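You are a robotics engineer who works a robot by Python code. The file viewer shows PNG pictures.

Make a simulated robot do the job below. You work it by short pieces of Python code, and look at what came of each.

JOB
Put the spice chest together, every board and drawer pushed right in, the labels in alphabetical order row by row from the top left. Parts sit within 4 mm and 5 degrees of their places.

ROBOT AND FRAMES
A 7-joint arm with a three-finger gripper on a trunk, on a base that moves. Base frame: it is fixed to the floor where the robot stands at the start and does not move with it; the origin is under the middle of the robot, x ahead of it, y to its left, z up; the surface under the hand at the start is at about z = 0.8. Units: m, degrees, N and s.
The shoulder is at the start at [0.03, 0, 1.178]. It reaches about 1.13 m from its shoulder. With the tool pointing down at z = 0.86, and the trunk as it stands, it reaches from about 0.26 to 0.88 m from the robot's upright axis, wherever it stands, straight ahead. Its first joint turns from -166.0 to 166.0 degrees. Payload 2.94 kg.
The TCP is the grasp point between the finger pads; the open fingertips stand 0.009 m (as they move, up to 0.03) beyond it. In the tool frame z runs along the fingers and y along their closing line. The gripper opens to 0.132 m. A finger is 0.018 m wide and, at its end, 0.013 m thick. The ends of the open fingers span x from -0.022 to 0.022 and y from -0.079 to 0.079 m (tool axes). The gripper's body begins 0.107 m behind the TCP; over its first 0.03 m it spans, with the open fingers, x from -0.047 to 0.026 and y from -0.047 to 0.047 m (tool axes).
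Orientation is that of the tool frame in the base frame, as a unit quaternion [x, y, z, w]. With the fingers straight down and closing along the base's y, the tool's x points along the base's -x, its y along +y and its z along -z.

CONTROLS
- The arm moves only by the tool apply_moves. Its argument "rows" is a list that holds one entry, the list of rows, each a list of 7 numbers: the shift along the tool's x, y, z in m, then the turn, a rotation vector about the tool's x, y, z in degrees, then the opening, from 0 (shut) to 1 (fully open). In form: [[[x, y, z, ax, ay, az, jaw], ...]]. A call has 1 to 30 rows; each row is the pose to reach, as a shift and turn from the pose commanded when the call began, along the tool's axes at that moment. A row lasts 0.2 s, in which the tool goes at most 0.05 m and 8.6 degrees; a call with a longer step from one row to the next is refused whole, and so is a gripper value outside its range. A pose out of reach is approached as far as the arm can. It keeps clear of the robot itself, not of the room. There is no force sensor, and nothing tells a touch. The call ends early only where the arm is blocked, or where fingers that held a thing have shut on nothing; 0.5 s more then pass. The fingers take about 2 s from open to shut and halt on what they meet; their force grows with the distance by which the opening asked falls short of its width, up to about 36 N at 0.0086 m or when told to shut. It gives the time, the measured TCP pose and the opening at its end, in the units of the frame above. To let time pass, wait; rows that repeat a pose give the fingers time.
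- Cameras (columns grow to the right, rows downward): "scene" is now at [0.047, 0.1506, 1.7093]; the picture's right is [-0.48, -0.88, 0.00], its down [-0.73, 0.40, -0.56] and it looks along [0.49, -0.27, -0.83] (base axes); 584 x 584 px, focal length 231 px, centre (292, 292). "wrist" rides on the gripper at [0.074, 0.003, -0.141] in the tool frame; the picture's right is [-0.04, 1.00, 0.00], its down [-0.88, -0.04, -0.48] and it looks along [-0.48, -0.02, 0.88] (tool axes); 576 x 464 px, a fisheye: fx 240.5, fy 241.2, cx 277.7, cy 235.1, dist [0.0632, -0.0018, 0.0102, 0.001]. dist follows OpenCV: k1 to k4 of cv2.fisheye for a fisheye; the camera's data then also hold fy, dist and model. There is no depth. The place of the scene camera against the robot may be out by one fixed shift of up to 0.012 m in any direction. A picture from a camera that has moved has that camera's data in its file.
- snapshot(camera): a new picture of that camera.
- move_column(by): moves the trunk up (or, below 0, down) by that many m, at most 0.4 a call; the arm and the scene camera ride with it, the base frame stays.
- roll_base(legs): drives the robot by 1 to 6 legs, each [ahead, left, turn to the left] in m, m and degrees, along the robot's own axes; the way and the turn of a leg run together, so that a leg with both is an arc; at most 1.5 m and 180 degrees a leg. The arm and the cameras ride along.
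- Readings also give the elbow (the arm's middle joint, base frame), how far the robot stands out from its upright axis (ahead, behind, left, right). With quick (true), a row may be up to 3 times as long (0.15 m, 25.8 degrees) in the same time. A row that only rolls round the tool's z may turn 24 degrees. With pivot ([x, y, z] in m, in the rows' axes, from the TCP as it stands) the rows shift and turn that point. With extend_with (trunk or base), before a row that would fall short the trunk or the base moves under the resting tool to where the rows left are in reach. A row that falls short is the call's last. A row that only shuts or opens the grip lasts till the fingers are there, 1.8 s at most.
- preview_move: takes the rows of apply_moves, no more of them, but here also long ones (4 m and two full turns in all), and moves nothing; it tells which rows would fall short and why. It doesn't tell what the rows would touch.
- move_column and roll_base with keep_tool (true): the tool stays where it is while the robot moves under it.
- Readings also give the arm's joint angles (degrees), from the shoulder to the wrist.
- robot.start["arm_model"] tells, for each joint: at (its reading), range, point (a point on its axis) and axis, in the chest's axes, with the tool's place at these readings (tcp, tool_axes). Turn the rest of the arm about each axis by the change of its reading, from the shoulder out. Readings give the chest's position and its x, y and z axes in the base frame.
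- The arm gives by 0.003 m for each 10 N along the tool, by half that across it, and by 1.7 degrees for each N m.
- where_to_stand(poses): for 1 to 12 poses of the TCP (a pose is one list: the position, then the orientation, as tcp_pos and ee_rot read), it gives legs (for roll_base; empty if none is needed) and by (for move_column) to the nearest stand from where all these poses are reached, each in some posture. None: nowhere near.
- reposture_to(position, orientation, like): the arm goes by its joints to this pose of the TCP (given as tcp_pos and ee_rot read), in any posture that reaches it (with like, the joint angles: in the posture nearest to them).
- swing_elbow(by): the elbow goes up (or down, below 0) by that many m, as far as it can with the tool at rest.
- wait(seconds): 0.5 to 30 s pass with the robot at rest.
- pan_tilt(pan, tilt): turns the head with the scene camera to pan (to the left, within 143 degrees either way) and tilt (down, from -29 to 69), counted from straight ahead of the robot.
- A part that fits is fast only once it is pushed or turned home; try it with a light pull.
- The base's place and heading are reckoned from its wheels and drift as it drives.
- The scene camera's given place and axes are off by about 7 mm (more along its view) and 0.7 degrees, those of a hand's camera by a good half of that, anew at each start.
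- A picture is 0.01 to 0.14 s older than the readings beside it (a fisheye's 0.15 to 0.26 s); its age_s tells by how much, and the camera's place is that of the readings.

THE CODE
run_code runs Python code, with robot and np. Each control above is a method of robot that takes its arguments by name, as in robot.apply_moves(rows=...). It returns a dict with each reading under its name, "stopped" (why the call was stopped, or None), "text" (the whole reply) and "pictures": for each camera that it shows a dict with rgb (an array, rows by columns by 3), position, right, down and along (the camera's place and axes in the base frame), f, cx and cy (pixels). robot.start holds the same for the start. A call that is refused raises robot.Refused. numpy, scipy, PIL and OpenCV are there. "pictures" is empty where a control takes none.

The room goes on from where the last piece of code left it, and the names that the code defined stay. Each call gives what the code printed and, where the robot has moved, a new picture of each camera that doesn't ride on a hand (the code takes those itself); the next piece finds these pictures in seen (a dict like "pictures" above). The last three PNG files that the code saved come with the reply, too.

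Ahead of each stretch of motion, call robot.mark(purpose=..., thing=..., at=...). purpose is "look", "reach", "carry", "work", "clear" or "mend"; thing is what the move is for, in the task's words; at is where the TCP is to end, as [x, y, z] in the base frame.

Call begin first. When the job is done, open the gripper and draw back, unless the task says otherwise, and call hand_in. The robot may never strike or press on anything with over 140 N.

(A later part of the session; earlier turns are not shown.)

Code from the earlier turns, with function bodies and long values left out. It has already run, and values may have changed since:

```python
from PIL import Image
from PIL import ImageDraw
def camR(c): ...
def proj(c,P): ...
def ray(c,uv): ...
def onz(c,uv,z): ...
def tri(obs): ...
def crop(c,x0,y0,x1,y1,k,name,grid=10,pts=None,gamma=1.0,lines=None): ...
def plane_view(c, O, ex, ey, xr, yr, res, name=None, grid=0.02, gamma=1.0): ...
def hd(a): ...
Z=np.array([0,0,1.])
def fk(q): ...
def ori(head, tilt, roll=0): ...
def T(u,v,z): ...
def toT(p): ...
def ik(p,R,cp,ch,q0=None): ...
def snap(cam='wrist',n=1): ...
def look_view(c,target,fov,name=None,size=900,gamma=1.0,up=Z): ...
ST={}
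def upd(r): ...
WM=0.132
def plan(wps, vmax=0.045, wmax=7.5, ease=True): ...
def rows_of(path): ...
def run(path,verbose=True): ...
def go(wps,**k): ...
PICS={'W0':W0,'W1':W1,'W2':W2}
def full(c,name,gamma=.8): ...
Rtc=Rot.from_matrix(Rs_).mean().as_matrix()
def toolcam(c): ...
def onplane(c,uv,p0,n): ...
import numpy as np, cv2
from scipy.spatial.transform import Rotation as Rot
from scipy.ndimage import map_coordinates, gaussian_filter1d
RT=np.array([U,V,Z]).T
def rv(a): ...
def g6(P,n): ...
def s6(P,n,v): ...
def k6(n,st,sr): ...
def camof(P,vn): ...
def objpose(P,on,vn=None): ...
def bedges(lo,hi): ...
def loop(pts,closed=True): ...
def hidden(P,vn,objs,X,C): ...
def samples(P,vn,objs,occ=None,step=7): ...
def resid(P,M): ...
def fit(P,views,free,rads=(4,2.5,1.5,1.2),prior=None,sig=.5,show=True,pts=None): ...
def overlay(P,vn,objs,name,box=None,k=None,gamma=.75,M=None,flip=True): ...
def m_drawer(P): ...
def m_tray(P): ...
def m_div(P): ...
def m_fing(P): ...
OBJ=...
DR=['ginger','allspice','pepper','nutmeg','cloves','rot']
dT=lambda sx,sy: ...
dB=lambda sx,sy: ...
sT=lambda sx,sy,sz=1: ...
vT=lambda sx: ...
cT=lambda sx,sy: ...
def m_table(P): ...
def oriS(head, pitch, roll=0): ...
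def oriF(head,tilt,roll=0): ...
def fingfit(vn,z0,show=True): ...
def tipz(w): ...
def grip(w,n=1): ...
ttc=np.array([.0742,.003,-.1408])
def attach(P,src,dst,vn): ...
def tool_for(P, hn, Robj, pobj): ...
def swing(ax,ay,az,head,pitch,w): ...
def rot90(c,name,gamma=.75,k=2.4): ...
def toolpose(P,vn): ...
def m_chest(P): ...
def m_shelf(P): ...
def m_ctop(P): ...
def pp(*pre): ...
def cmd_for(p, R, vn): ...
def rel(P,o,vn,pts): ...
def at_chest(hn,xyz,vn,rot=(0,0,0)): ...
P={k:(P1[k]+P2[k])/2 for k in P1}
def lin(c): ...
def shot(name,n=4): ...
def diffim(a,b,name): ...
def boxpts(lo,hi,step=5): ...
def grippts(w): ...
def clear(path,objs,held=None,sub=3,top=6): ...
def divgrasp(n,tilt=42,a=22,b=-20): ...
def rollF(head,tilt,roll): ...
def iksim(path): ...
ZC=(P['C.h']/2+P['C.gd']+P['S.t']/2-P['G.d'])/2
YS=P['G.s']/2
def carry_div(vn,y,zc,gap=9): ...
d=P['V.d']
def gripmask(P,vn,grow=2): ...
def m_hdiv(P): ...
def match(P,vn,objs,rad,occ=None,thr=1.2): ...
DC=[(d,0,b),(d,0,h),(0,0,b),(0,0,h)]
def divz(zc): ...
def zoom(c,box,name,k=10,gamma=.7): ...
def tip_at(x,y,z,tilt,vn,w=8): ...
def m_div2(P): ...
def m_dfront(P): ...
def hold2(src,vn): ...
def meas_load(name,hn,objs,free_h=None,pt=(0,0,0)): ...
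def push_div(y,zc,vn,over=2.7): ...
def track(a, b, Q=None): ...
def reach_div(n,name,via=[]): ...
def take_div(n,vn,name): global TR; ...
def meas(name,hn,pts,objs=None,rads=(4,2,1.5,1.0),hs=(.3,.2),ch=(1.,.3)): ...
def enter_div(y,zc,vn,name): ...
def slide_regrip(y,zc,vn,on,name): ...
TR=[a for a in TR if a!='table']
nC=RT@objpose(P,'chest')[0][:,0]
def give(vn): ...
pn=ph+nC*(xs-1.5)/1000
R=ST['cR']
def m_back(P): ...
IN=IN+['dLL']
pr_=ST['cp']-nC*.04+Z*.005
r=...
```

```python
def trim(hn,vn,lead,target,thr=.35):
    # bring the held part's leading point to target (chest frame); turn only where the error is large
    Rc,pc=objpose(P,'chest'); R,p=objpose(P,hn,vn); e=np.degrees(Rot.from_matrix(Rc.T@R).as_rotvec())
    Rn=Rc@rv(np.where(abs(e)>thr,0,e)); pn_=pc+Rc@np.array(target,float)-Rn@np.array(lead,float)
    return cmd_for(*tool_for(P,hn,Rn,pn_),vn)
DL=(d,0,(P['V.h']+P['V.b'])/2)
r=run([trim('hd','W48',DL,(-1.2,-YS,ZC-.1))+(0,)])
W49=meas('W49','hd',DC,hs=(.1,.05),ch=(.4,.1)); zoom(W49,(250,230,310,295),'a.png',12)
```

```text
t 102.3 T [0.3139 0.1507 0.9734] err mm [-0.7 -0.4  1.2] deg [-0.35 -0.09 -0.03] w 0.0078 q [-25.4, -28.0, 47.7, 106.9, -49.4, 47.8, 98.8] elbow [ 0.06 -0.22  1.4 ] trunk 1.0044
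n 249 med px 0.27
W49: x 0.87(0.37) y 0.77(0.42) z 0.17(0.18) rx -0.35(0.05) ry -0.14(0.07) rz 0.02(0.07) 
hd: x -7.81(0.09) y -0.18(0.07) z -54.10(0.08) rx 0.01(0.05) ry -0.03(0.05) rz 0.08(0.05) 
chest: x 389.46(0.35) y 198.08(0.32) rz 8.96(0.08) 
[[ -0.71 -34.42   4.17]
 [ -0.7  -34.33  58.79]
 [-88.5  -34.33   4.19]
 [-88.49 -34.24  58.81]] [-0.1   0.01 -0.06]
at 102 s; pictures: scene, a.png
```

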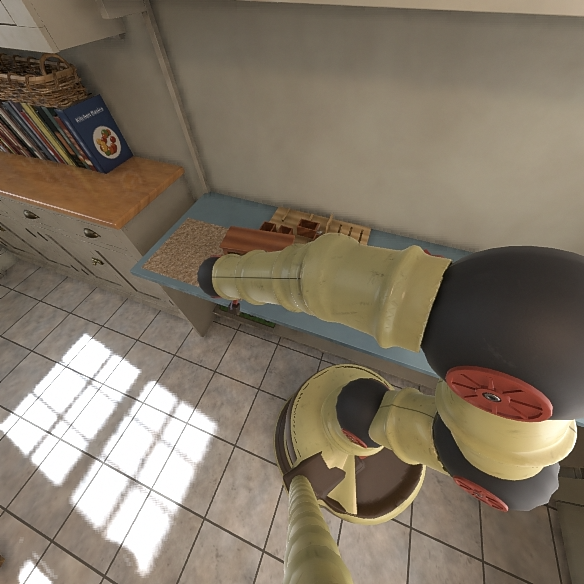

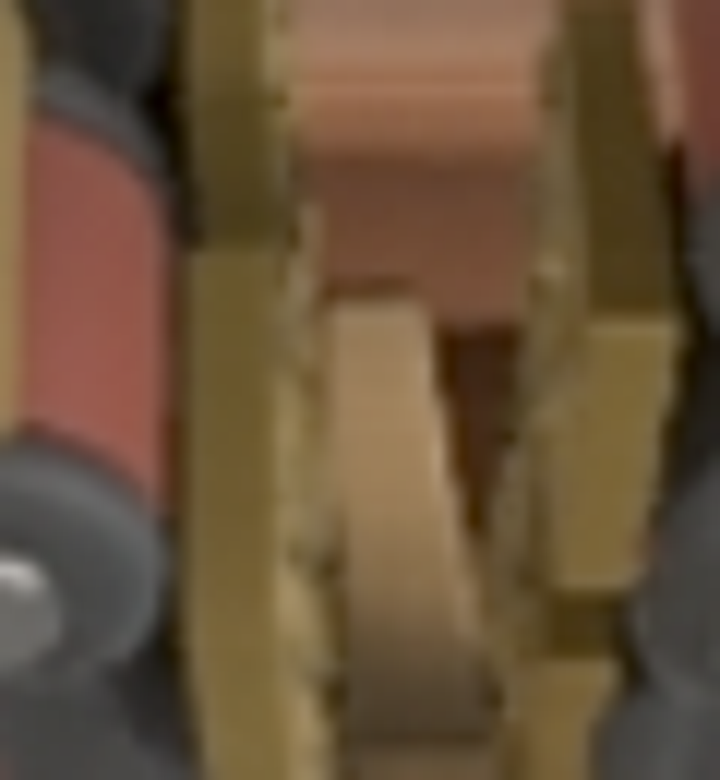

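```python
robot.mark(purpose='work',thing='divider board',at=list(at_chest('hd',(-40,-YS,divz(ZC)),None)[0]))
r=run([trim('hd','W49',DL,(x,-YS+.1,ZC-.1))+(0,) for x in (-.7,1,3.2)])
W50=meas('W50','hd',DC,hs=(.02,.02),ch=(.7,.2)); zoom(W50,(250,230,310,295),'a.png',12)
```

```text
t 103.1 T [0.3165 0.1516 0.9728] err mm [-1.7 -1.2  0.4] deg [-0.29 -0.03  0.13] w 0.0078 q [-24.8, -27.6, 47.7, 106.6, -49.5, 47.4, 98.4] elbow [ 0.06 -0.22  1.4 ] trunk 1.0044
n 252 med px 0.28
W50: x -0.01(0.51) y -0.09(0.56) z 0.70(0.17) rx -0.32(0.06) ry -0.12(0.07) rz -0.01(0.09) 
hd: x -7.81(0.02) y -0.18(0.02) z -54.10(0.02) rx 0.01(0.02) ry -0.03(0.02) rz 0.08(0.02) 
chest: x 389.74(0.50) y 197.84(0.44) rz 8.91(0.12) 
[[  1.64 -33.96   4.79]
 [  1.69 -33.87  59.41]
 [-86.16 -34.     4.87]
 [-86.11 -33.9   59.49]] [-0.1   0.05  0.02]
at 103 s; pictures: scene, a.png
```

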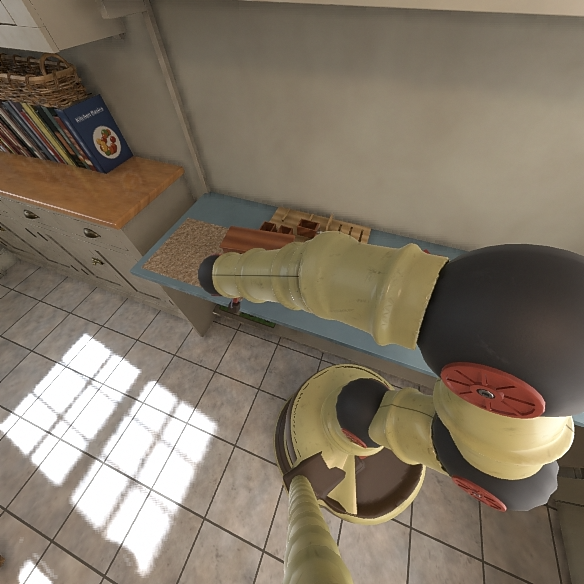

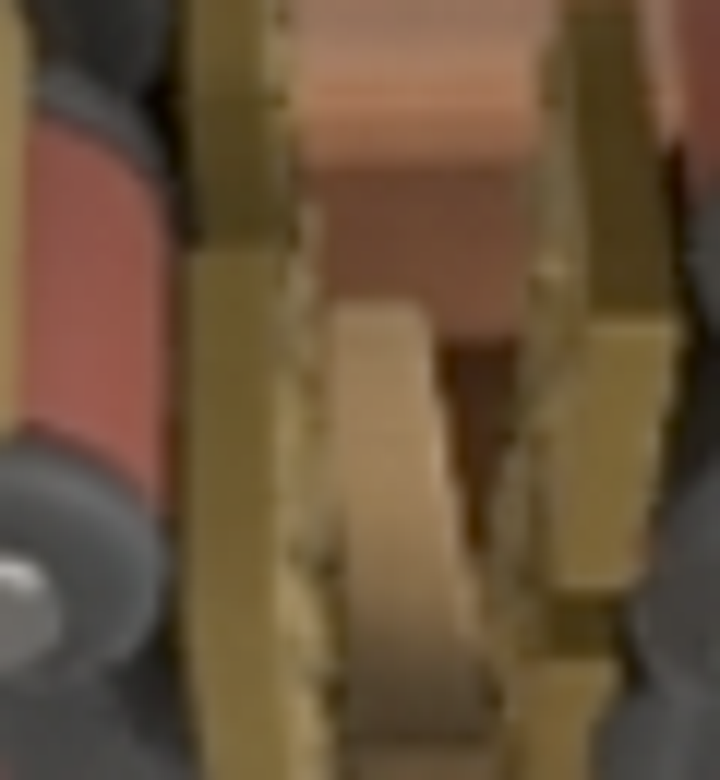

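```python
r=run([trim('hd','W50',DL,(x,-YS,ZC-.1))+(0,) for x in (2.2,5)])
W51=meas('W51','hd',DC,hs=(.02,.02),ch=(.7,.2))
if rel(P,'hd','W51',DC)[0][0,0]>3.8:
    OBJ['dUR']=dict(m=m_div2,parent='chest',boost=2.5)
    clear(plan([at_chest('hd',(-39,-YS,divz(ZC)-.4),'W51')+(None,)],vmax=.013),IN)
```

```text
t 104.0 T [0.3214 0.1532 0.9721] err mm [-0.1 -0.6  0.1] deg [-0.35 -0.09 -0.03] w 0.0078 q [-24.4, -27.3, 47.7, 106.3, -49.6, 47.2, 98.2] elbow [ 0.06 -0.22  1.4 ] trunk 1.0044
n 258 med px 0.26
W51: x 1.05(0.51) y -0.20(0.54) z -0.12(0.15) rx -0.33(0.05) ry -0.08(0.06) rz 0.03(0.09) 
hd: x -7.81(0.02) y -0.18(0.02) z -54.10(0.02) rx 0.01(0.02) ry -0.03(0.02) rz 0.08(0.02) 
chest: x 389.81(0.50) y 197.85(0.44) rz 8.96(0.11) 
[[  6.41 -33.7    3.76]
 [  6.48 -33.6   58.37]
 [-81.39 -33.63   3.87]
 [-81.32 -33.54  58.48]] [-0.1   0.07 -0.04]
clear: far-chest 3.7@4, thumb-chest 16.6@4, near-chest 29.4@4, thumb-ishelf 35.4@4, near-ishelf 35.5@4, far-ishelf 36.4@4
at 104 s; pictures: scene
```

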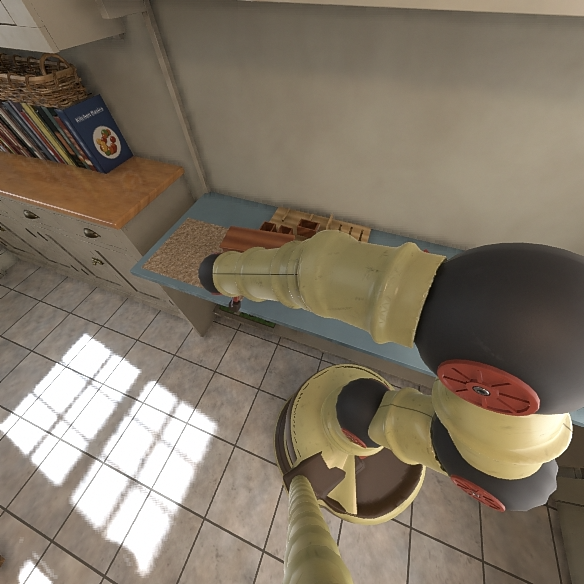

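```python
def slide_regrip(y,zc,vn,on,name):
    go([at_chest('hd',(-39.5,y,divz(zc)-.6),vn)+(None,)],vmax=.013)
    p,R=tip_at(-40+4,y,zc-16.6,44,vn)
    path=[(ST['cp'],ST['cR'],.015/WM)]; sv=dict(ST); ST['jaw']=.015/WM
    path+=plan([(p,R,None)],vmax=.018); ST.update(sv); path+=[(p,R,0)]
    clear(path,IN); run(path); c=shot(name)
    OBJ[on]=dict(m=m_div2,parent='chest',boost=2.5); s6(P,on,(-39.5,y,divz(zc)-.7,0,0,0))
    fit(P,{name:IN+TR+[on]},{**k6(name,1,.25),'chest.x':.7,'chest.y':.7,'chest.rz':.2},rads=(4,2,1.2)); hold2(on,name); return c
W52=slide_regrip(-YS,ZC,'W51','dUR','W52')
x0=rel(P,'hd2','W52',[(0,0,0)])[0][0,0]
if .006<ST['r']['width']<.0095 and abs(x0+40)<4:
    nC=RT@objpose(P,'chest')[0][:,0]
    ph=push_div(-YS,ZC,'W52',over=2.0); W53=meas_load('W53','hd2',IN+TR)
    overlay(W53['Q'],'W53',IN+TR+['hd2'],'b.png',box=(40,60,500,340))
```

```text
t 105.3 T [0.3628 0.1598 0.9726] err mm [ 0.  -0.8  0.7] deg [-0.53  0.1   0.05] w 0.0078 q [-18.7, -24.4, 47.3, 103.6, -49.9, 43.8, 93.8] elbow [ 0.07 -0.2   1.4 ] trunk 1.0044
clear: far-chest 3.9@0, thumb-chest 17.0@0, near-chest 29.9@0, thumb-ishelf 31.0@1, far-ishelf 31.0@2, near-ishelf 32.1@1
t 107.7 T [0.3403 0.1572 0.9498] err mm [-0.3  0.4  0.3] deg [-0.19 -0.37  0.08] w 0.0078 q [-24.5, -28.3, 54.2, 105.3, -61.5, 45.8, 109.2] elbow [ 0.07 -0.2   1.39] trunk 1.0044
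n 276 med px 0.28
W52: x 1.19(0.51) y -0.58(0.51) z 0.68(0.12) rx -0.20(0.04) ry -0.12(0.06) rz 0.00(0.09) 
chest: x 389.73(0.51) y 197.87(0.44) rz 8.99(0.11) 
n 2 med px 0.22
hd2: x 13.11(0.76) z -32.17(0.25) 
[[-40.8692 -33.4005   3.9451]
 [-40.8692 -33.4005  58.5599]]
clear: far-chest 3.1@5, thumb-ishelf 4.8@5, near-ishelf 5.1@5, far-ishelf 12.5@4, near-dLR 13.5@5, thumb-dLR 15.7@5
t 109.3 T [0.3833 0.1633 0.9509] err mm [-1.1 -0.4  1.4] deg [-0.26 -0.28  0.18] w 0.0078 q [-18.7, -25.4, 54.0, 102.3, -62.9, 42.1, 105.8] elbow [ 0.07 -0.19  1.38] trunk 1.0033
n 354 med px 0.28
W53: x 0.17(0.70) y -0.70(0.50) z 0.14(0.06) rx -0.13(0.04) ry 0.10(0.05) rz -0.02(0.11) 
chest: x 390.64(0.72) y 197.73(0.47) rz 8.82(0.12) 
W53 part [[  0.33 -33.52   3.  ]] arm give [-1.26 -1.02  1.41]
at 109 s; pictures: scene, b.png
```

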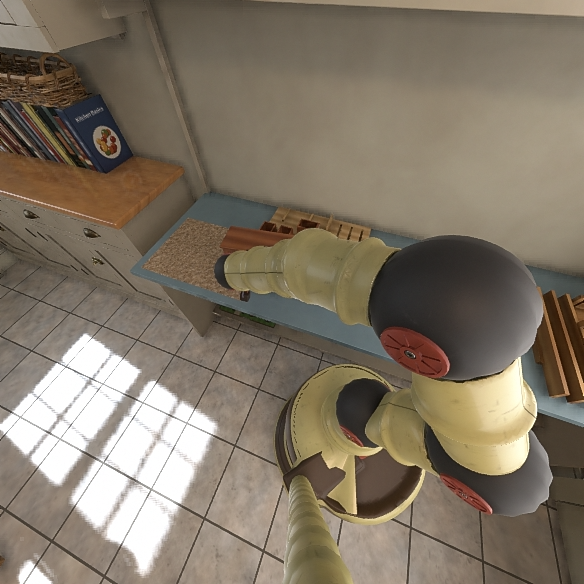

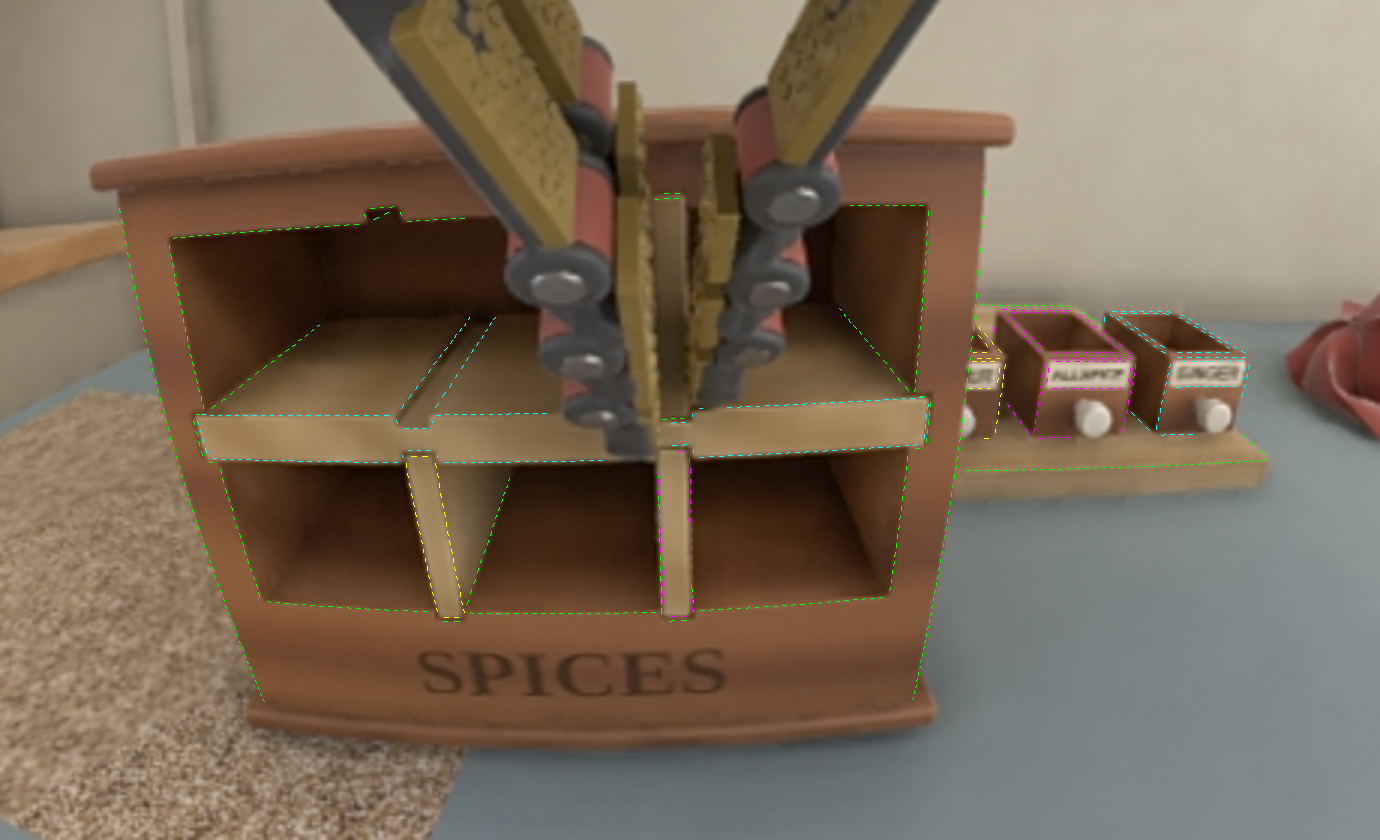

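```python
xs=rel(W53['Q'],'hd2','W53',[(0,0,0)])[0][0,0]; pn=ph+nC*(xs-1.5)/1000; R=ST['cR']
r=run([(pn+nC*e/1000,R,0) for e in (0,-1.3)]); W54=meas_load('W54','hd2',IN+TR); track('W53','W54');
```

```text
t 110.1 T [0.3807 0.1629 0.9518] err mm [ 0.8 -0.1  2.3] deg [-0.26 -0.28  0.18] w 0.0078 q [-19.0, -25.7, 54.0, 102.5, -62.8, 42.3, 105.9] elbow [ 0.07 -0.19  1.38] trunk 1.0054
n 352 med px 0.30
W54: x 2.07(0.70) y -0.32(0.50) z -0.24(0.06) rx -0.16(0.04) ry 0.11(0.05) rz 0.11(0.11) 
chest: x 389.97(0.72) y 197.65(0.47) rz 8.89(0.12) 
W54 part [[  0.89 -33.56   3.1 ]] arm give [ 3.16 -1.05  1.52]
W53 W54 hand vs room [ 0.63 -0.1   0.11  0.02  0.06  0.07] hand vs chest [ 0.19 -0.    0.2  -0.   -0.12  0.01] chest moved [ 0.44 -0.09 -0.09  0.02  0.18  0.06] (np.int64(371), np.int64(57), np.int64(53), np.int64(84))
at 110 s; pictures: scene
```

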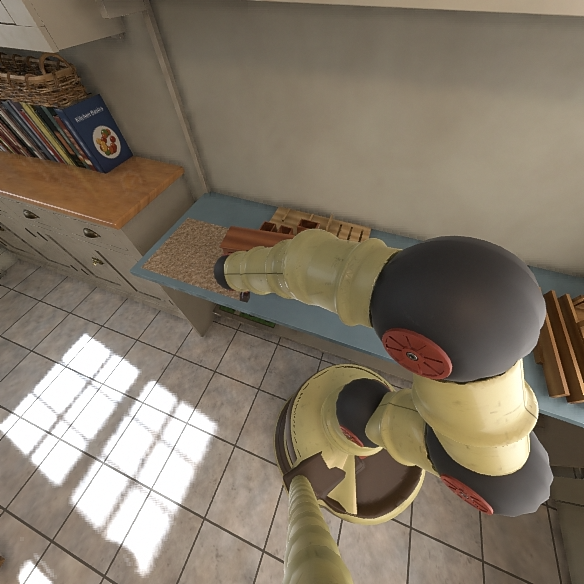

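```python
QS={'W16':[-41.1,-12.2,67.9,111.0,-109.3,85.9,77.8],'W17':[-27.7,-10.7,67.5,108.3,-122.0,82.3,77.8],'W18':[-26.1,-10.3,67.4,107.8,-123.7,81.8,77.8],'W19':[-26.5,-10.3,67.5,107.8,-123.3,82.1,77.8],
'W26':[-25.6,-23.3,56.6,106.2,-68.6,43.5,120.9],'W27':[-19.5,-20.8,56.6,103.0,-70.8,39.9,117.8],'W28':[-20.2,-21.2,56.7,103.3,-70.7,40.5,118.2],'W29':[-19.1,-20.5,56.5,102.8,-70.6,39.7,117.3],'W30':[-19.7,-21.1,56.7,103.1,-70.8,40.1,117.8],'W31':[-19.2,-20.7,57.1,102.7,-71.4,39.6,118.1],'W32':[-19.7,-21.0,57.3,102.9,-71.6,39.9,118.6],
'W40':[-28.0,-17.1,59.1,94.4,-64.7,45.5,117.2],'W41':[-23.2,-14.6,58.7,91.8,-66.1,42.8,114.4],'W42':[-23.7,-15.0,58.8,92.1,-65.9,43.1,114.7],'W43':[-23.2,-14.7,58.9,91.6,-66.0,42.9,114.3],'W44':[-23.5,-15.1,59.0,91.9,-66.0,43.0,114.5],'W45':[-23.6,-15.1,59.0,91.9,-66.0,43.1,114.7],
'W51':[-24.4,-27.3,47.7,106.3,-49.6,47.2,98.2],'W52':[-24.5,-28.3,54.2,105.3,-61.5,45.8,109.2],'W53':[-18.7,-25.4,54.0,102.3,-62.9,42.1,105.8],'W54':[-19.0,-25.7,54.0,102.5,-62.8,42.3,105.9]}
A=np.array(ST['r']['chest axes']).T; cp_=np.array(ST['r']['chest position']); print(ST['r']['text'])
for vn,q in QS.items():
    c=PICS[vn]; Rm=camR(c)@Rtc.T
    print(vn,'joints %.1f'%((A@fk(q)[0]+cp_-c['cp'])@nC*1000),'tcp %.1f'%((c['tcp']-c['cp'])@nC*1000),'cam %.1f'%((c['position']-Rm@ttc-c['cp'])@nC*1000),'vision %.1f'%give(vn))
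```

```text
time: 110.1
tcp_pos: [0.414, 0.0099, 0.9518]
ee_rot: [0.103, 0.921, -0.04, 0.374]
width: 0.0078
joint angles: [-19.0, -25.7, 54.0, 102.5, -62.8, 42.3, 105.9]
elbow: [-0.0014, -0.2023, 1.3841]
joints allow a turn about the tool's z of: [80.0, -290.0]
trunk travel left (down, up): [-0.066, 0.474]
robot x, y, heading: [-0.06, -0.2465, 27.8]
stands out: [0.578, 0.289, 0.275, 0.27]
chest position: [-0.0579, -0.2462, 1.0054]
chest axes: [[0.8846, 0.4662, -0.0032], [-0.4663, 0.8846, -0.0017], [0.0021, 0.003, 1.0]]
head pan, tilt: [-28.8, 56.0]
W16 joints -0.0 tcp -0.1 cam 0.4 vision 0.2
W17 joints 0.3 tcp 1.3 cam 1.0 vision 0.1
W18 joints -2.3 tcp -2.4 cam -2.8 vision -2.6
W19 joints 0.7 tcp 1.1 cam 0.8 vision 2.6
W26 joints -0.7 tcp 0.1 cam 1.1 vision 1.3
W27 joints -2.4 tcp -3.4 cam -2.8 vision -3.7
W28 joints -0.7 tcp 1.1 cam 0.8 vision 0.2
W29 joints -2.7 tcp -3.1 cam -2.1 vision -2.6
W30 joints -1.2 tcp -1.1 cam 1.8 vision 0.8
W31 joints -1.7 tcp -2.2 cam -1.6 vision -2.0
W32 joints -0.7 tcp 1.1 cam 1.3 vision 0.7
W40 joints -0.5 tcp -0.2 cam 1.3 vision 0.0
W41 joints -1.6 tcp -0.5 cam -0.8 vision -2.4
W42 joints -1.0 tcp 0.8 cam 0.3 vision 0.0
W43 joints -1.8 tcp -1.4 cam -0.9 vision -2.3
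W44 joints -0.7 tcp 0.6 cam -0.2 vision 0.2
W45 joints -0.3 tcp 0.8 cam 0.9 vision 0.6
W51 joints -1.3 tcp -0.2 cam -0.2 vision 0.9
W52 joints -0.7 tcp -0.2 cam 0.2 vision 1.1
W53 joints -2.2 tcp -1.2 cam -1.5 vision -1.3
W54 joints -0.1 tcp 0.7 cam 1.6 vision 3.2
at 110 s; pictures: none, as the robot has not moved
```

```python
r=run([(pn+nC*-.0025,R,0)]); W55=meas_load('W55','hd2',IN+TR); track('W54','W55');
```

```text
t 110.6 T [0.3787 0.1632 0.9499] err mm [-0.1  0.4  0.4] deg [-0.08 -0.38  0.11] w 0.0078 q [-19.2, -25.7, 54.2, 102.5, -63.0, 42.4, 106.3] elbow [ 0.07 -0.19  1.38] trunk 1.0054
n 352 med px 0.31
W55: x 2.28(0.71) y -0.44(0.50) z 0.99(0.06) rx -0.33(0.03) ry 0.13(0.05) rz 0.13(0.11) 
chest: x 389.55(0.74) y 197.77(0.48) rz 8.87(0.12) 
W55 part [[ -0.26 -33.53   3.01]] arm give [ 2.76 -0.86  1.42]
W54 W55 hand vs room [-1.2   0.05 -0.01  0.02 -0.02 -0.02] hand vs chest [-1.28  0.04  0.03  0.03 -0.08  0.05] chest moved [ 0.08  0.02 -0.04 -0.01  0.06 -0.07] (np.int64(370), np.int64(53), np.int64(54), np.int64(80))
at 111 s; pictures: scene
```

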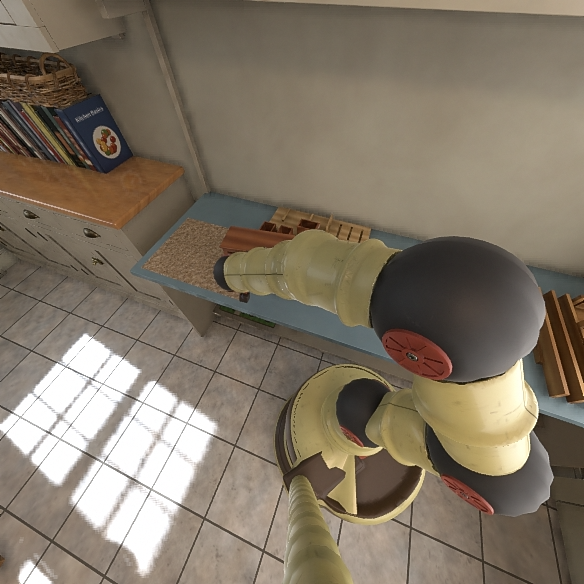

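```python
r=run([(pn+nC*.0022,R,0),(pn+nC*.0015,R,0),(pn+nC*.0012,R,.018/WM)])
s6(P,'dUR',(1.3,-YS,divz(ZC)-.8,0,0,0)); IN=IN+['dUR']
pr_=ST['cp']-nC*.04+Z*.003
W56=reach_div('div3','W56',via=[(pr_,None,None),(T(.36,.03,.955),oriF(6,40),None)]); overlay(P,'W56',TR,'b.png',box=(40,60,520,300))
```

```text
t 111.8 T [0.382  0.1619 0.9512] err mm [-0.4 -1.5  1.7] deg [-0.13 -0.28 -0.15] w 0.0176 q [-18.8, -25.4, 54.1, 102.2, -62.7, 42.2, 106.0] elbow [ 0.07 -0.18  1.39] trunk 1.0043
clear: thumb-ishelf 6.5@0, near-ishelf 6.7@0, far-chest 7.8@0, thumb-div3 9.9@13, far-ishelf 10.4@0, near-div3 10.5@13
t 115.8 T [0.7223 0.0352 0.896 ] err mm [ 1.1 -0.7  3. ] deg [0.03 0.18 0.21] w 0.0176 q [22.0, 6.2, 42.3, 81.4, -47.8, 21.9, 67.8] elbow [ 0.25 -0.13  1.34] trunk 1.0053
n 537 med px 0.20
W56: x 0.45(0.06) y -0.30(0.04) z 1.76(0.05) rx -0.12(0.01) ry -0.12(0.04) rz -0.15(0.02) 
divider top corners in tool [[  6.491   -0.118   38.7217]
 [-62.9296  -0.1117  92.803 ]]
at 116 s; pictures: scene, b.png
```

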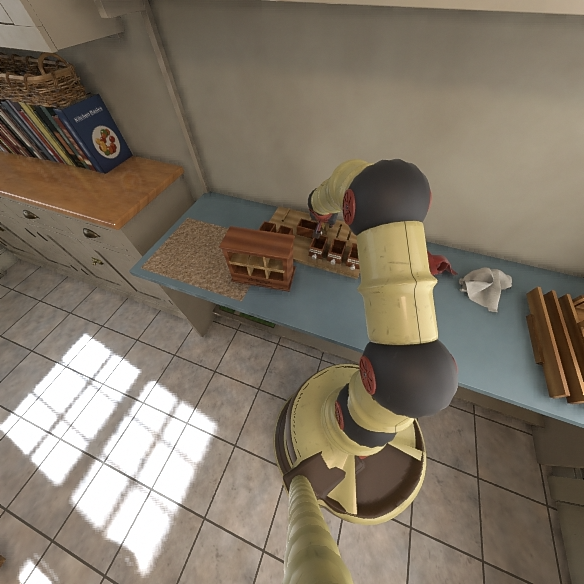

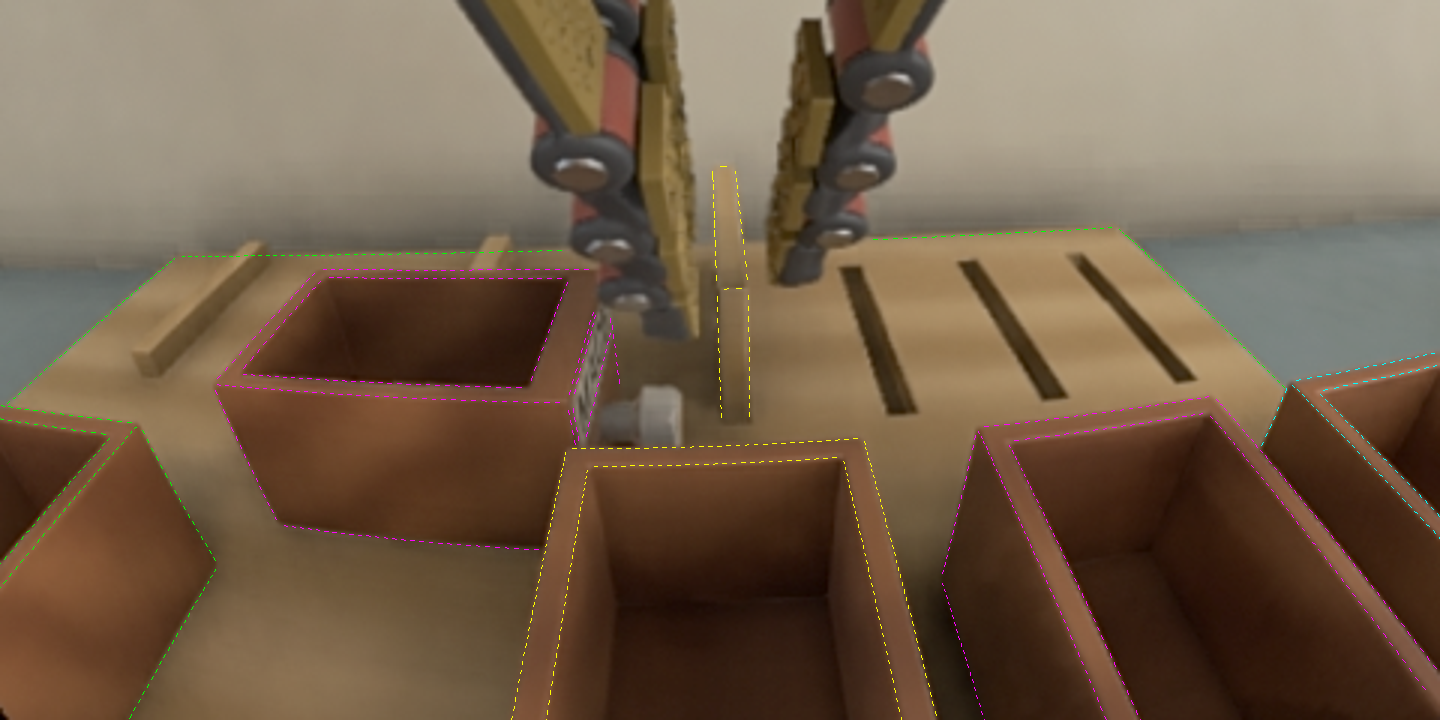

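```python
ims=[]
for vn,on in (('W3','nutmeg'),('W4','nutmeg'),('W4','cloves'),('W5','rot')):
    R,p=objpose(P,on); im=plane_view(camof(P,vn),p+R[:,2]*17,-R[:,1],-R[:,0],(-18,18),(-6,34),0.1,None,0,.8); dd=ImageDraw.Draw(im)
    for x in range(-15,16,5):
        for y in range(-5,34,5): dd.ellipse([(x+18)*10-1,(y+6)*10-1,(x+18)*10+1,(y+6)*10+1],fill=(255,0,0) if x*y==0 else (0,255,255))
    ims.append(np.array(im))
row1=np.hstack(ims); ims=[]
for vn,on in (('W14','pepper'),('W16','pepper'),('W20','rot'),('W21','rot')):
    R,p=objpose(P,on); im=plane_view(camof(P,vn),p-R[:,0]*22,-R[:,1],-Z,(-18,18),(-36,4),0.1,None,0,.8); dd=ImageDraw.Draw(im)
    for x in range(-15,16,5):
        for y in range(-35,4,5): dd.ellipse([(x+18)*10-1,(y+36)*10-1,(x+18)*10+1,(y+36)*10+1],fill=(255,0,0) if x*y==0 else (0,255,255))
    ims.append(np.array(im))
Image.fromarray(np.vstack([row1,np.hstack(ims)])).save('a.png')
pg,Rg=cmd_for(*divgrasp('div3',38,22,-21),'W56'); clear(plan([(pg,Rg,.016)],vmax=.02),TR)
```

```text
clear: near-rot -0.5@2, thumb-div3 3.4@3, near-div3 4.2@3, far-div3 4.2@3, near-tray 6.2@3, far-rot 7.5@2
at 116 s; pictures: a.png
```

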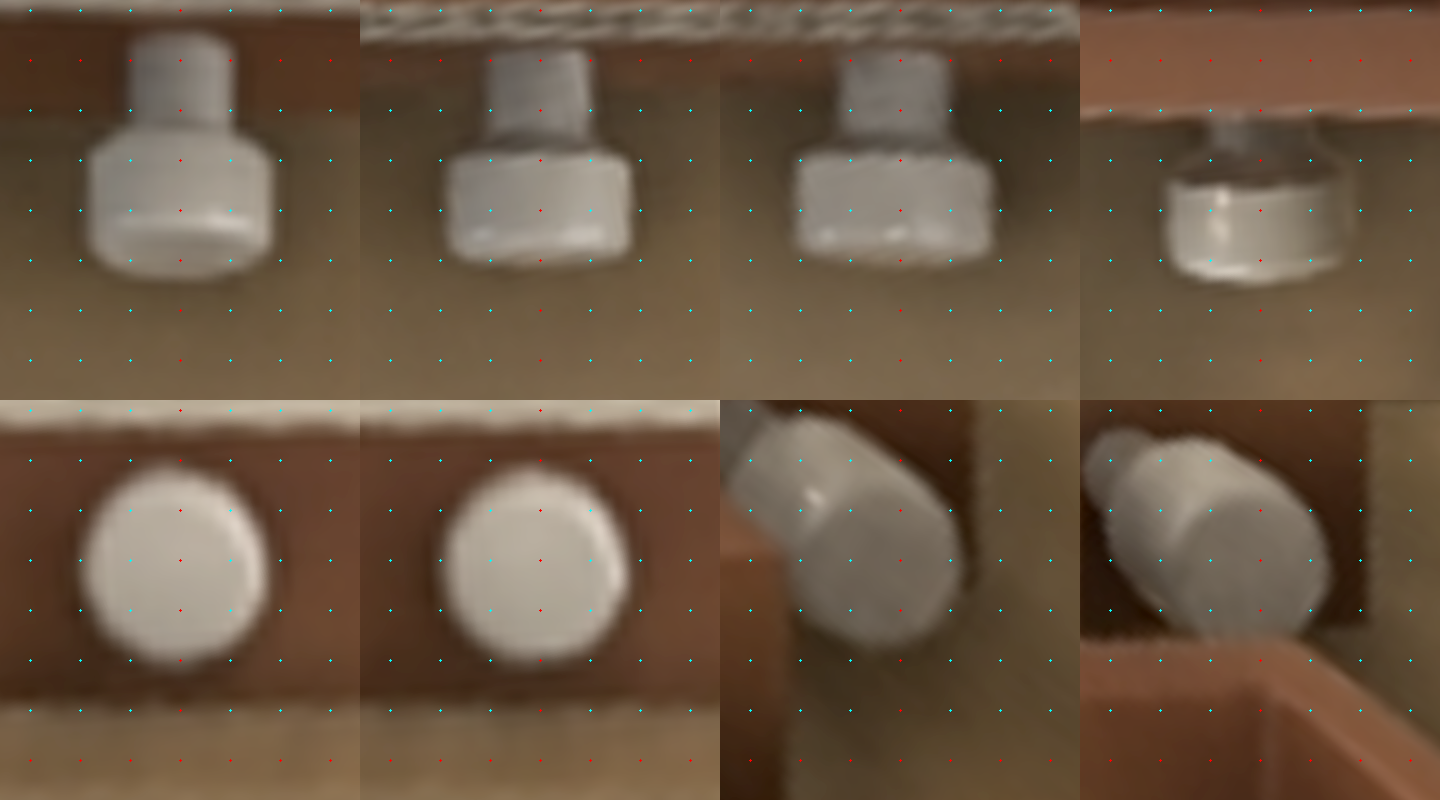

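```python
P['D.kz']=18.8
def m_drawer(P):
    w,d,h=P['D.w']/2,P['D.d'],P['D.h']; t,tf=P['D.t'],P['D.tf']
    E=bedges((0,-w,0),(d,w,h))+loop([(tf,-w+t,h),(tf,w-t,h),(d-t,w-t,h),(d-t,-w+t,h)])
    E+=loop([(-.2,-P['D.lw']/2,P['D.l0']),(-.2,P['D.lw']/2,P['D.l0']),(-.2,P['D.lw']/2,P['D.l1']),(-.2,-P['D.lw']/2,P['D.l1'])])
    kz=P['D.kz']
    return E,[((0,-w,0),(d,w,h)),((-11,-5,kz-5),(0,5,kz+5))]+[((-21,-a,kz-b),(-10.5,a,kz+b)) for a,b in ((9.1,3),(7,7),(3,9.1))]
for n in DR: OBJ[n]['m']=m_drawer
_dg=divgrasp
divgrasp=lambda n,t,a,b:_dg(n,t,24,-20.5)
r=take_div('div3','W56','W57')
if .006<r['width']<.0095:
    path=carry_div('W51',YS,ZC,gap=4.5); clear(path[2:],IN+TR,'hd',top=8)
```

```text
clear: thumb-div3 3.4@3, near-div3 4.2@3, far-div3 4.2@3, near-rot 4.3@3, near-tray 6.7@3, far-rot 7.5@2
t 118.9 T [0.7481 0.0356 0.8606] err mm [ 0.3 -0.5  1.9] deg [0.02 0.39 0.08] w 0.0079 q [23.1, 11.1, 43.8, 76.6, -50.0, 20.2, 69.3] elbow [ 0.28 -0.12  1.32] trunk 1.0053
n 528 med px 0.25
W57: x 0.21(0.05) y -0.17(0.04) z 0.25(0.05) rx -0.02(0.02) ry 0.15(0.03) rz -0.06(0.02) 
grip misalignment [ 0.1  -0.    0.05] [ -7.58  -0.07 -54.31   0.     0.     0.  ]
clear: held-tray 3.5@0, held-chest 5.4@18, held-ishelf 6.8@18, held-rot 11.5@0, near-rot 11.6@0, held-dLL 12.2@18, far-rot 14.4@0, held-table 21.2@0
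at 119 s; pictures: scene
```

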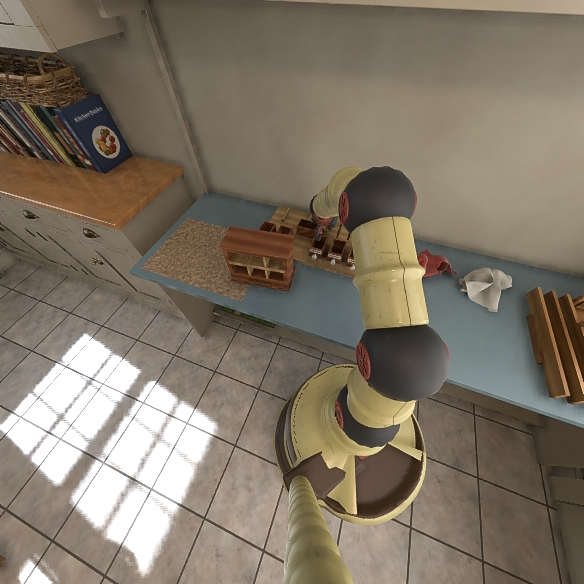

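```python
r=run(path); W58=meas('W58','hd',DC,ch=(.7,.2)); overlay(P,'W58',IN+TR+['hd'],'a.png',box=(90,110,440,340)); zoom(W58,(250,230,310,295),'b.png',12)
print('want',YS,ZC-27.3,ZC+27.3)
```

```text
t 124.2 T [0.3012 0.2179 0.9737] err mm [ 1.3 -0.1  0.2] deg [-0.11  0.11 -0.38] w 0.0079 q [-28.9, -19.6, 47.6, 97.6, -47.6, 50.3, 100.2] elbow [ 0.07 -0.16  1.39] trunk 1.0076
n 223 med px 0.28
W58: x 0.54(0.56) y -0.15(0.58) z 0.76(0.16) rx -0.24(0.05) ry -0.05(0.07) rz -0.00(0.09) 
hd: x -7.63(0.25) y -0.24(0.09) z -54.24(0.18) rx 0.00(0.18) ry -0.01(0.18) rz 0.07(0.16) 
chest: x 389.70(0.52) y 197.82(0.47) rz 8.99(0.12) 
[[ -4.39  33.33   5.89]
 [ -4.3   33.09  60.5 ]
 [-92.18  33.49   6.04]
 [-92.09  33.25  60.65]] [ 0.25  0.09 -0.11]
want 33.40048765355012 4.462392298132844 59.06239229813285
at 124 s; pictures: scene, a.png, b.png
```

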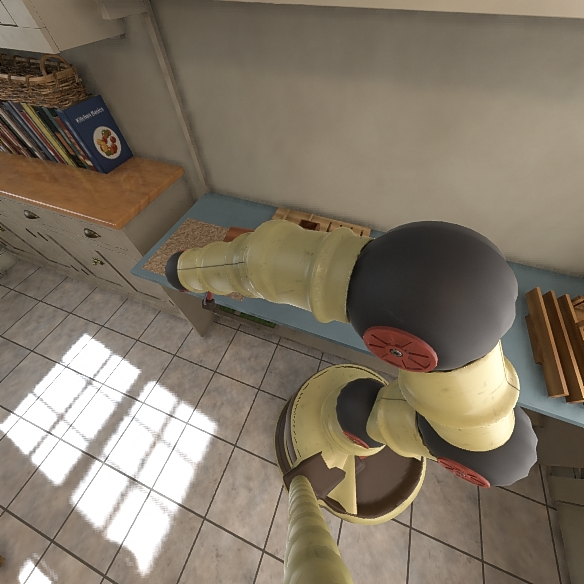

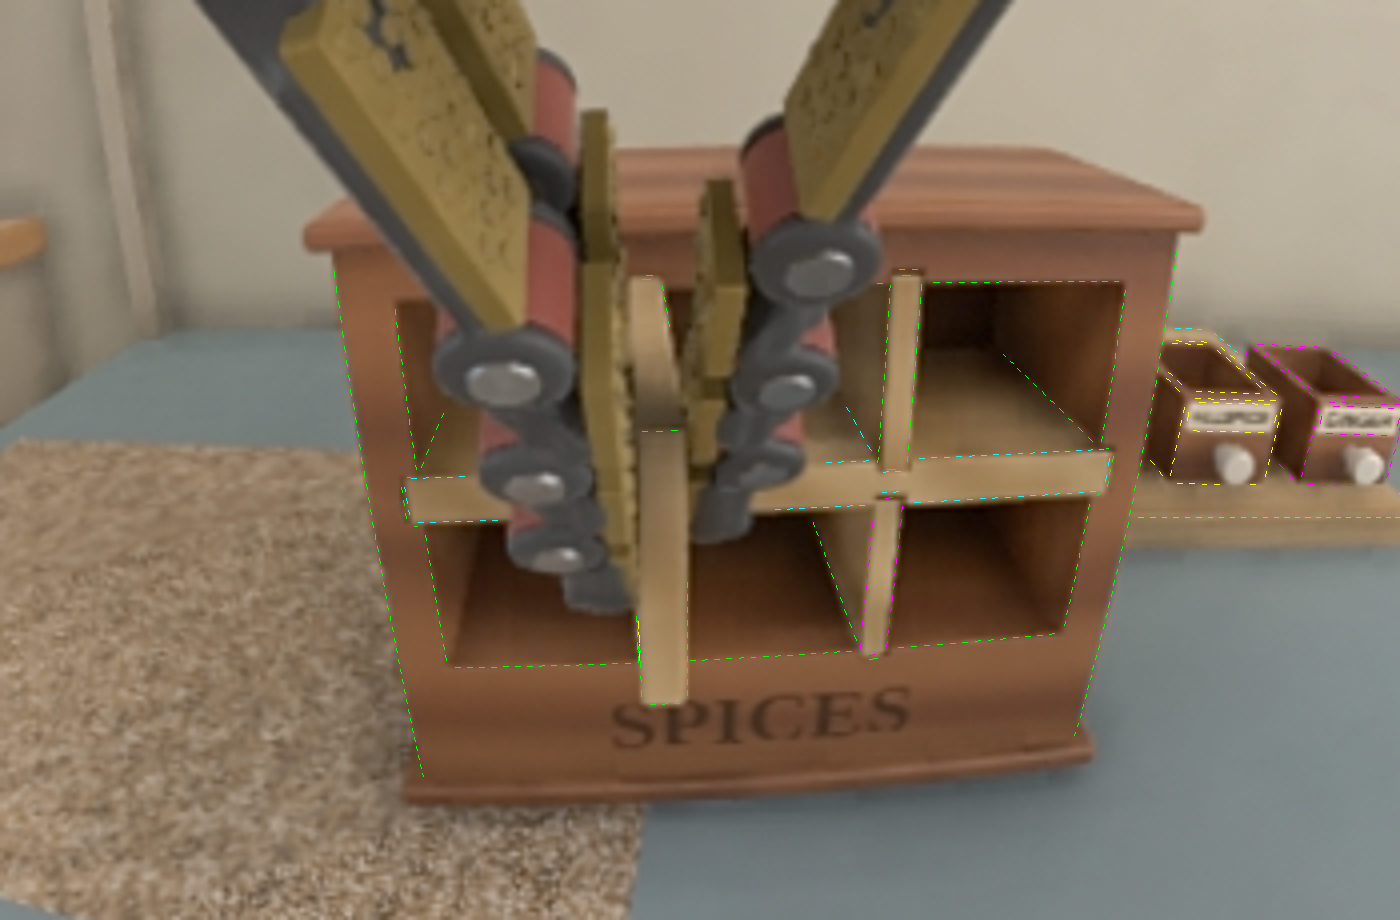

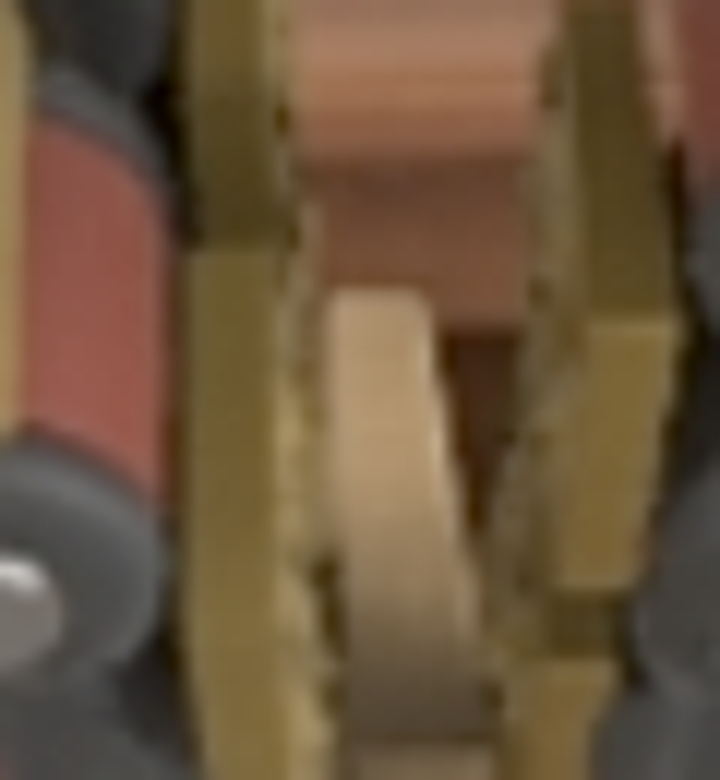

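```python
r=run([trim('hd','W58',DL,(-1.2,YS+.3,ZC-.1))+(0,)])
W59=meas('W59','hd',DC,hs=(.1,.05),ch=(.4,.1)); zoom(W59,(250,230,310,295),'a.png',12)
```

```text
t 124.9 T [0.3043 0.2175 0.9732] err mm [ 1.4 -1.6  1.2] deg [-0.05  0.02 -0.12] w 0.0079 q [-28.6, -19.4, 47.8, 97.5, -47.8, 50.0, 100.2] elbow [ 0.07 -0.16  1.4 ] trunk 1.0076
n 229 med px 0.31
W59: x 1.85(0.40) y -1.19(0.43) z -0.16(0.14) rx -0.25(0.05) ry 0.05(0.07) rz -0.10(0.07) 
hd: x -7.64(0.09) y -0.25(0.06) z -54.25(0.08) rx 0.00(0.05) ry -0.01(0.05) rz 0.07(0.05) 
chest: x 389.48(0.35) y 198.01(0.33) rz 9.02(0.08) 
[[ -0.22  32.14   3.27]
 [ -0.05  31.92  57.88]
 [-88.02  32.4    3.54]
 [-87.85  32.19  58.15]] [ 0.22  0.18 -0.17]
at 125 s; pictures: scene, a.png
```

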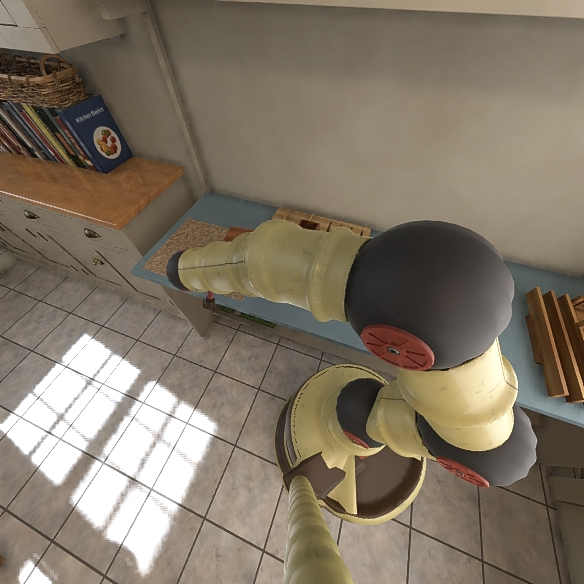

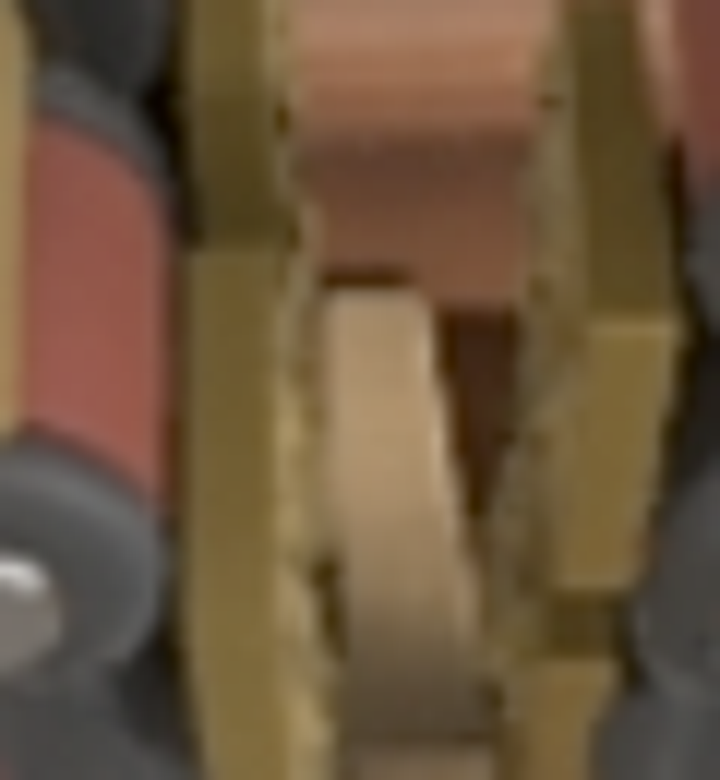

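```python
robot.mark(purpose='work',thing='divider board',at=list(at_chest('hd',(-40,YS,divz(ZC)),None)[0]))
r=run([trim('hd','W59',DL,(x,YS,ZC-.25))+(0,) for x in (-.6,.5,2.5,4.2)])
W60=meas('W60','hd',DC,hs=(.02,.02),ch=(.7,.2)); zoom(W60,(250,230,310,295),'a.png',12)
clear(plan([at_chest('hd',(-39.5,YS,divz(ZC)-.4),'W60')+(None,)],vmax=.013),IN)
```

```text
t 126.0 T [0.3071 0.22   0.9729] err mm [ 0.  -1.1 -0. ] deg [-0.21  0.2  -0.17] w 0.0079 q [-28.1, -18.9, 47.5, 97.0, -47.5, 49.8, 99.4] elbow [ 0.07 -0.16  1.4 ] trunk 1.0076
n 236 med px 0.28
W60: x 0.82(0.56) y -1.19(0.57) z 0.21(0.15) rx -0.23(0.05) ry -0.04(0.07) rz -0.07(0.09) 
hd: x -7.64(0.02) y -0.25(0.02) z -54.25(0.02) rx 0.00(0.02) ry -0.01(0.02) rz 0.08(0.02) 
chest: x 389.24(0.51) y 198.20(0.47) rz 8.93(0.11) 
[[  3.18  33.53   4.52]
 [  3.32  33.34  59.13]
 [-84.61  33.59   4.75]
 [-84.47  33.39  59.36]] [ 0.21  0.15 -0.04]
clear: far-chest 4.2@4, thumb-chest 17.1@4, near-chest 30.0@4, thumb-ishelf 35.9@4, near-ishelf 36.0@4, far-ishelf 36.8@4
at 126 s; pictures: scene, a.png
```

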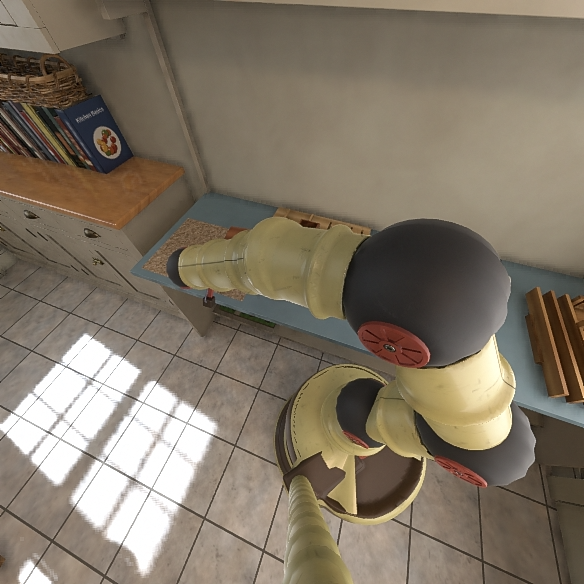

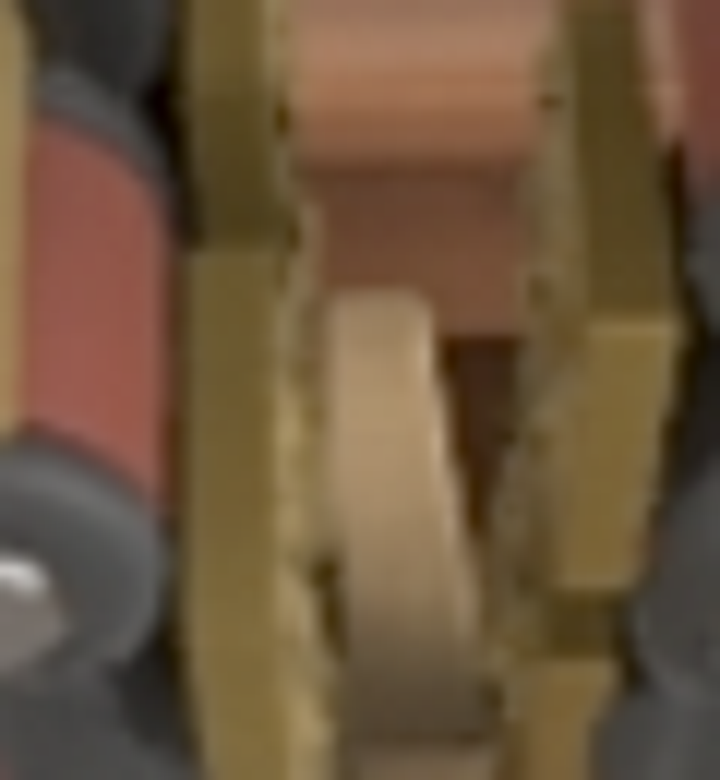

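```python
W61=slide_regrip(YS,ZC,'W60','dUL','W61')
x0=rel(P,'hd2','W61',[(0,0,0)])[0][0,0]
if .006<ST['r']['width']<.0095 and abs(x0+40)<4:
    nC=RT@objpose(P,'chest')[0][:,0]
    ph=push_div(YS,ZC,'W61',over=2.3); W62=meas_load('W62','hd2',IN+TR)
    overlay(W62['Q'],'W62',IN+TR+['hd2'],'b.png',box=(40,60,500,340))
```

```text
t 128.0 T [0.3527 0.2274 0.973 ] err mm [ 1.2 -0.6  1. ] deg [ 0.09 -0.08 -0.2 ] w 0.0079 q [-23.1, -16.3, 47.2, 94.6, -48.5, 47.0, 96.0] elbow [ 0.08 -0.15  1.39] trunk 1.0076
clear: far-chest 4.1@0, thumb-chest 17.2@0, near-chest 30.1@0, thumb-ishelf 31.1@1, far-ishelf 31.1@2, near-ishelf 32.4@1
t 130.6 T [0.3276 0.2251 0.9508] err mm [-1.8  0.8  1.4] deg [ 0.03 -0.21 -0.18] w 0.0079 q [-28.6, -18.7, 53.2, 95.8, -59.8, 49.0, 110.5] elbow [ 0.07 -0.14  1.38] trunk 1.0076
n 270 med px 0.31
W61: x 0.24(0.56) y -0.63(0.55) z 0.23(0.10) rx -0.16(0.04) ry -0.14(0.06) rz 0.13(0.09) 
chest: x 389.26(0.52) y 198.05(0.47) rz 8.71(0.11) 
n 2 med px 0.75
hd2: x 12.51(0.94) z -33.02(0.40) 
[[-42.7959  33.4005   3.1249]
 [-42.7959  33.4005  57.7398]]
clear: far-chest 2.1@5, near-ishelf 3.7@5, thumb-ishelf 3.7@5, near-dLL 12.2@5, far-ishelf 12.5@5, thumb-chest 14.9@5
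t 132.2 T [0.3723 0.2293 0.9514] err mm [-3.2 -2.   2. ] deg [-0.02  0.31  0.23] w 0.0079 q [-22.8, -16.1, 52.4, 93.4, -60.3, 45.3, 106.0] elbow [ 0.09 -0.13  1.38] trunk 1.0055
n 331 med px 0.37
W62: x 0.84(0.87) y -1.02(0.57) z 0.51(0.06) rx -0.11(0.03) ry -0.02(0.06) rz 0.03(0.12) 
chest: x 390.06(0.81) y 197.80(0.54) rz 8.69(0.13) 
W62 part [[ 0.68 32.28  2.5 ]] arm give [-2.14 -1.79  1.86]
at 132 s; pictures: scene, b.png
```

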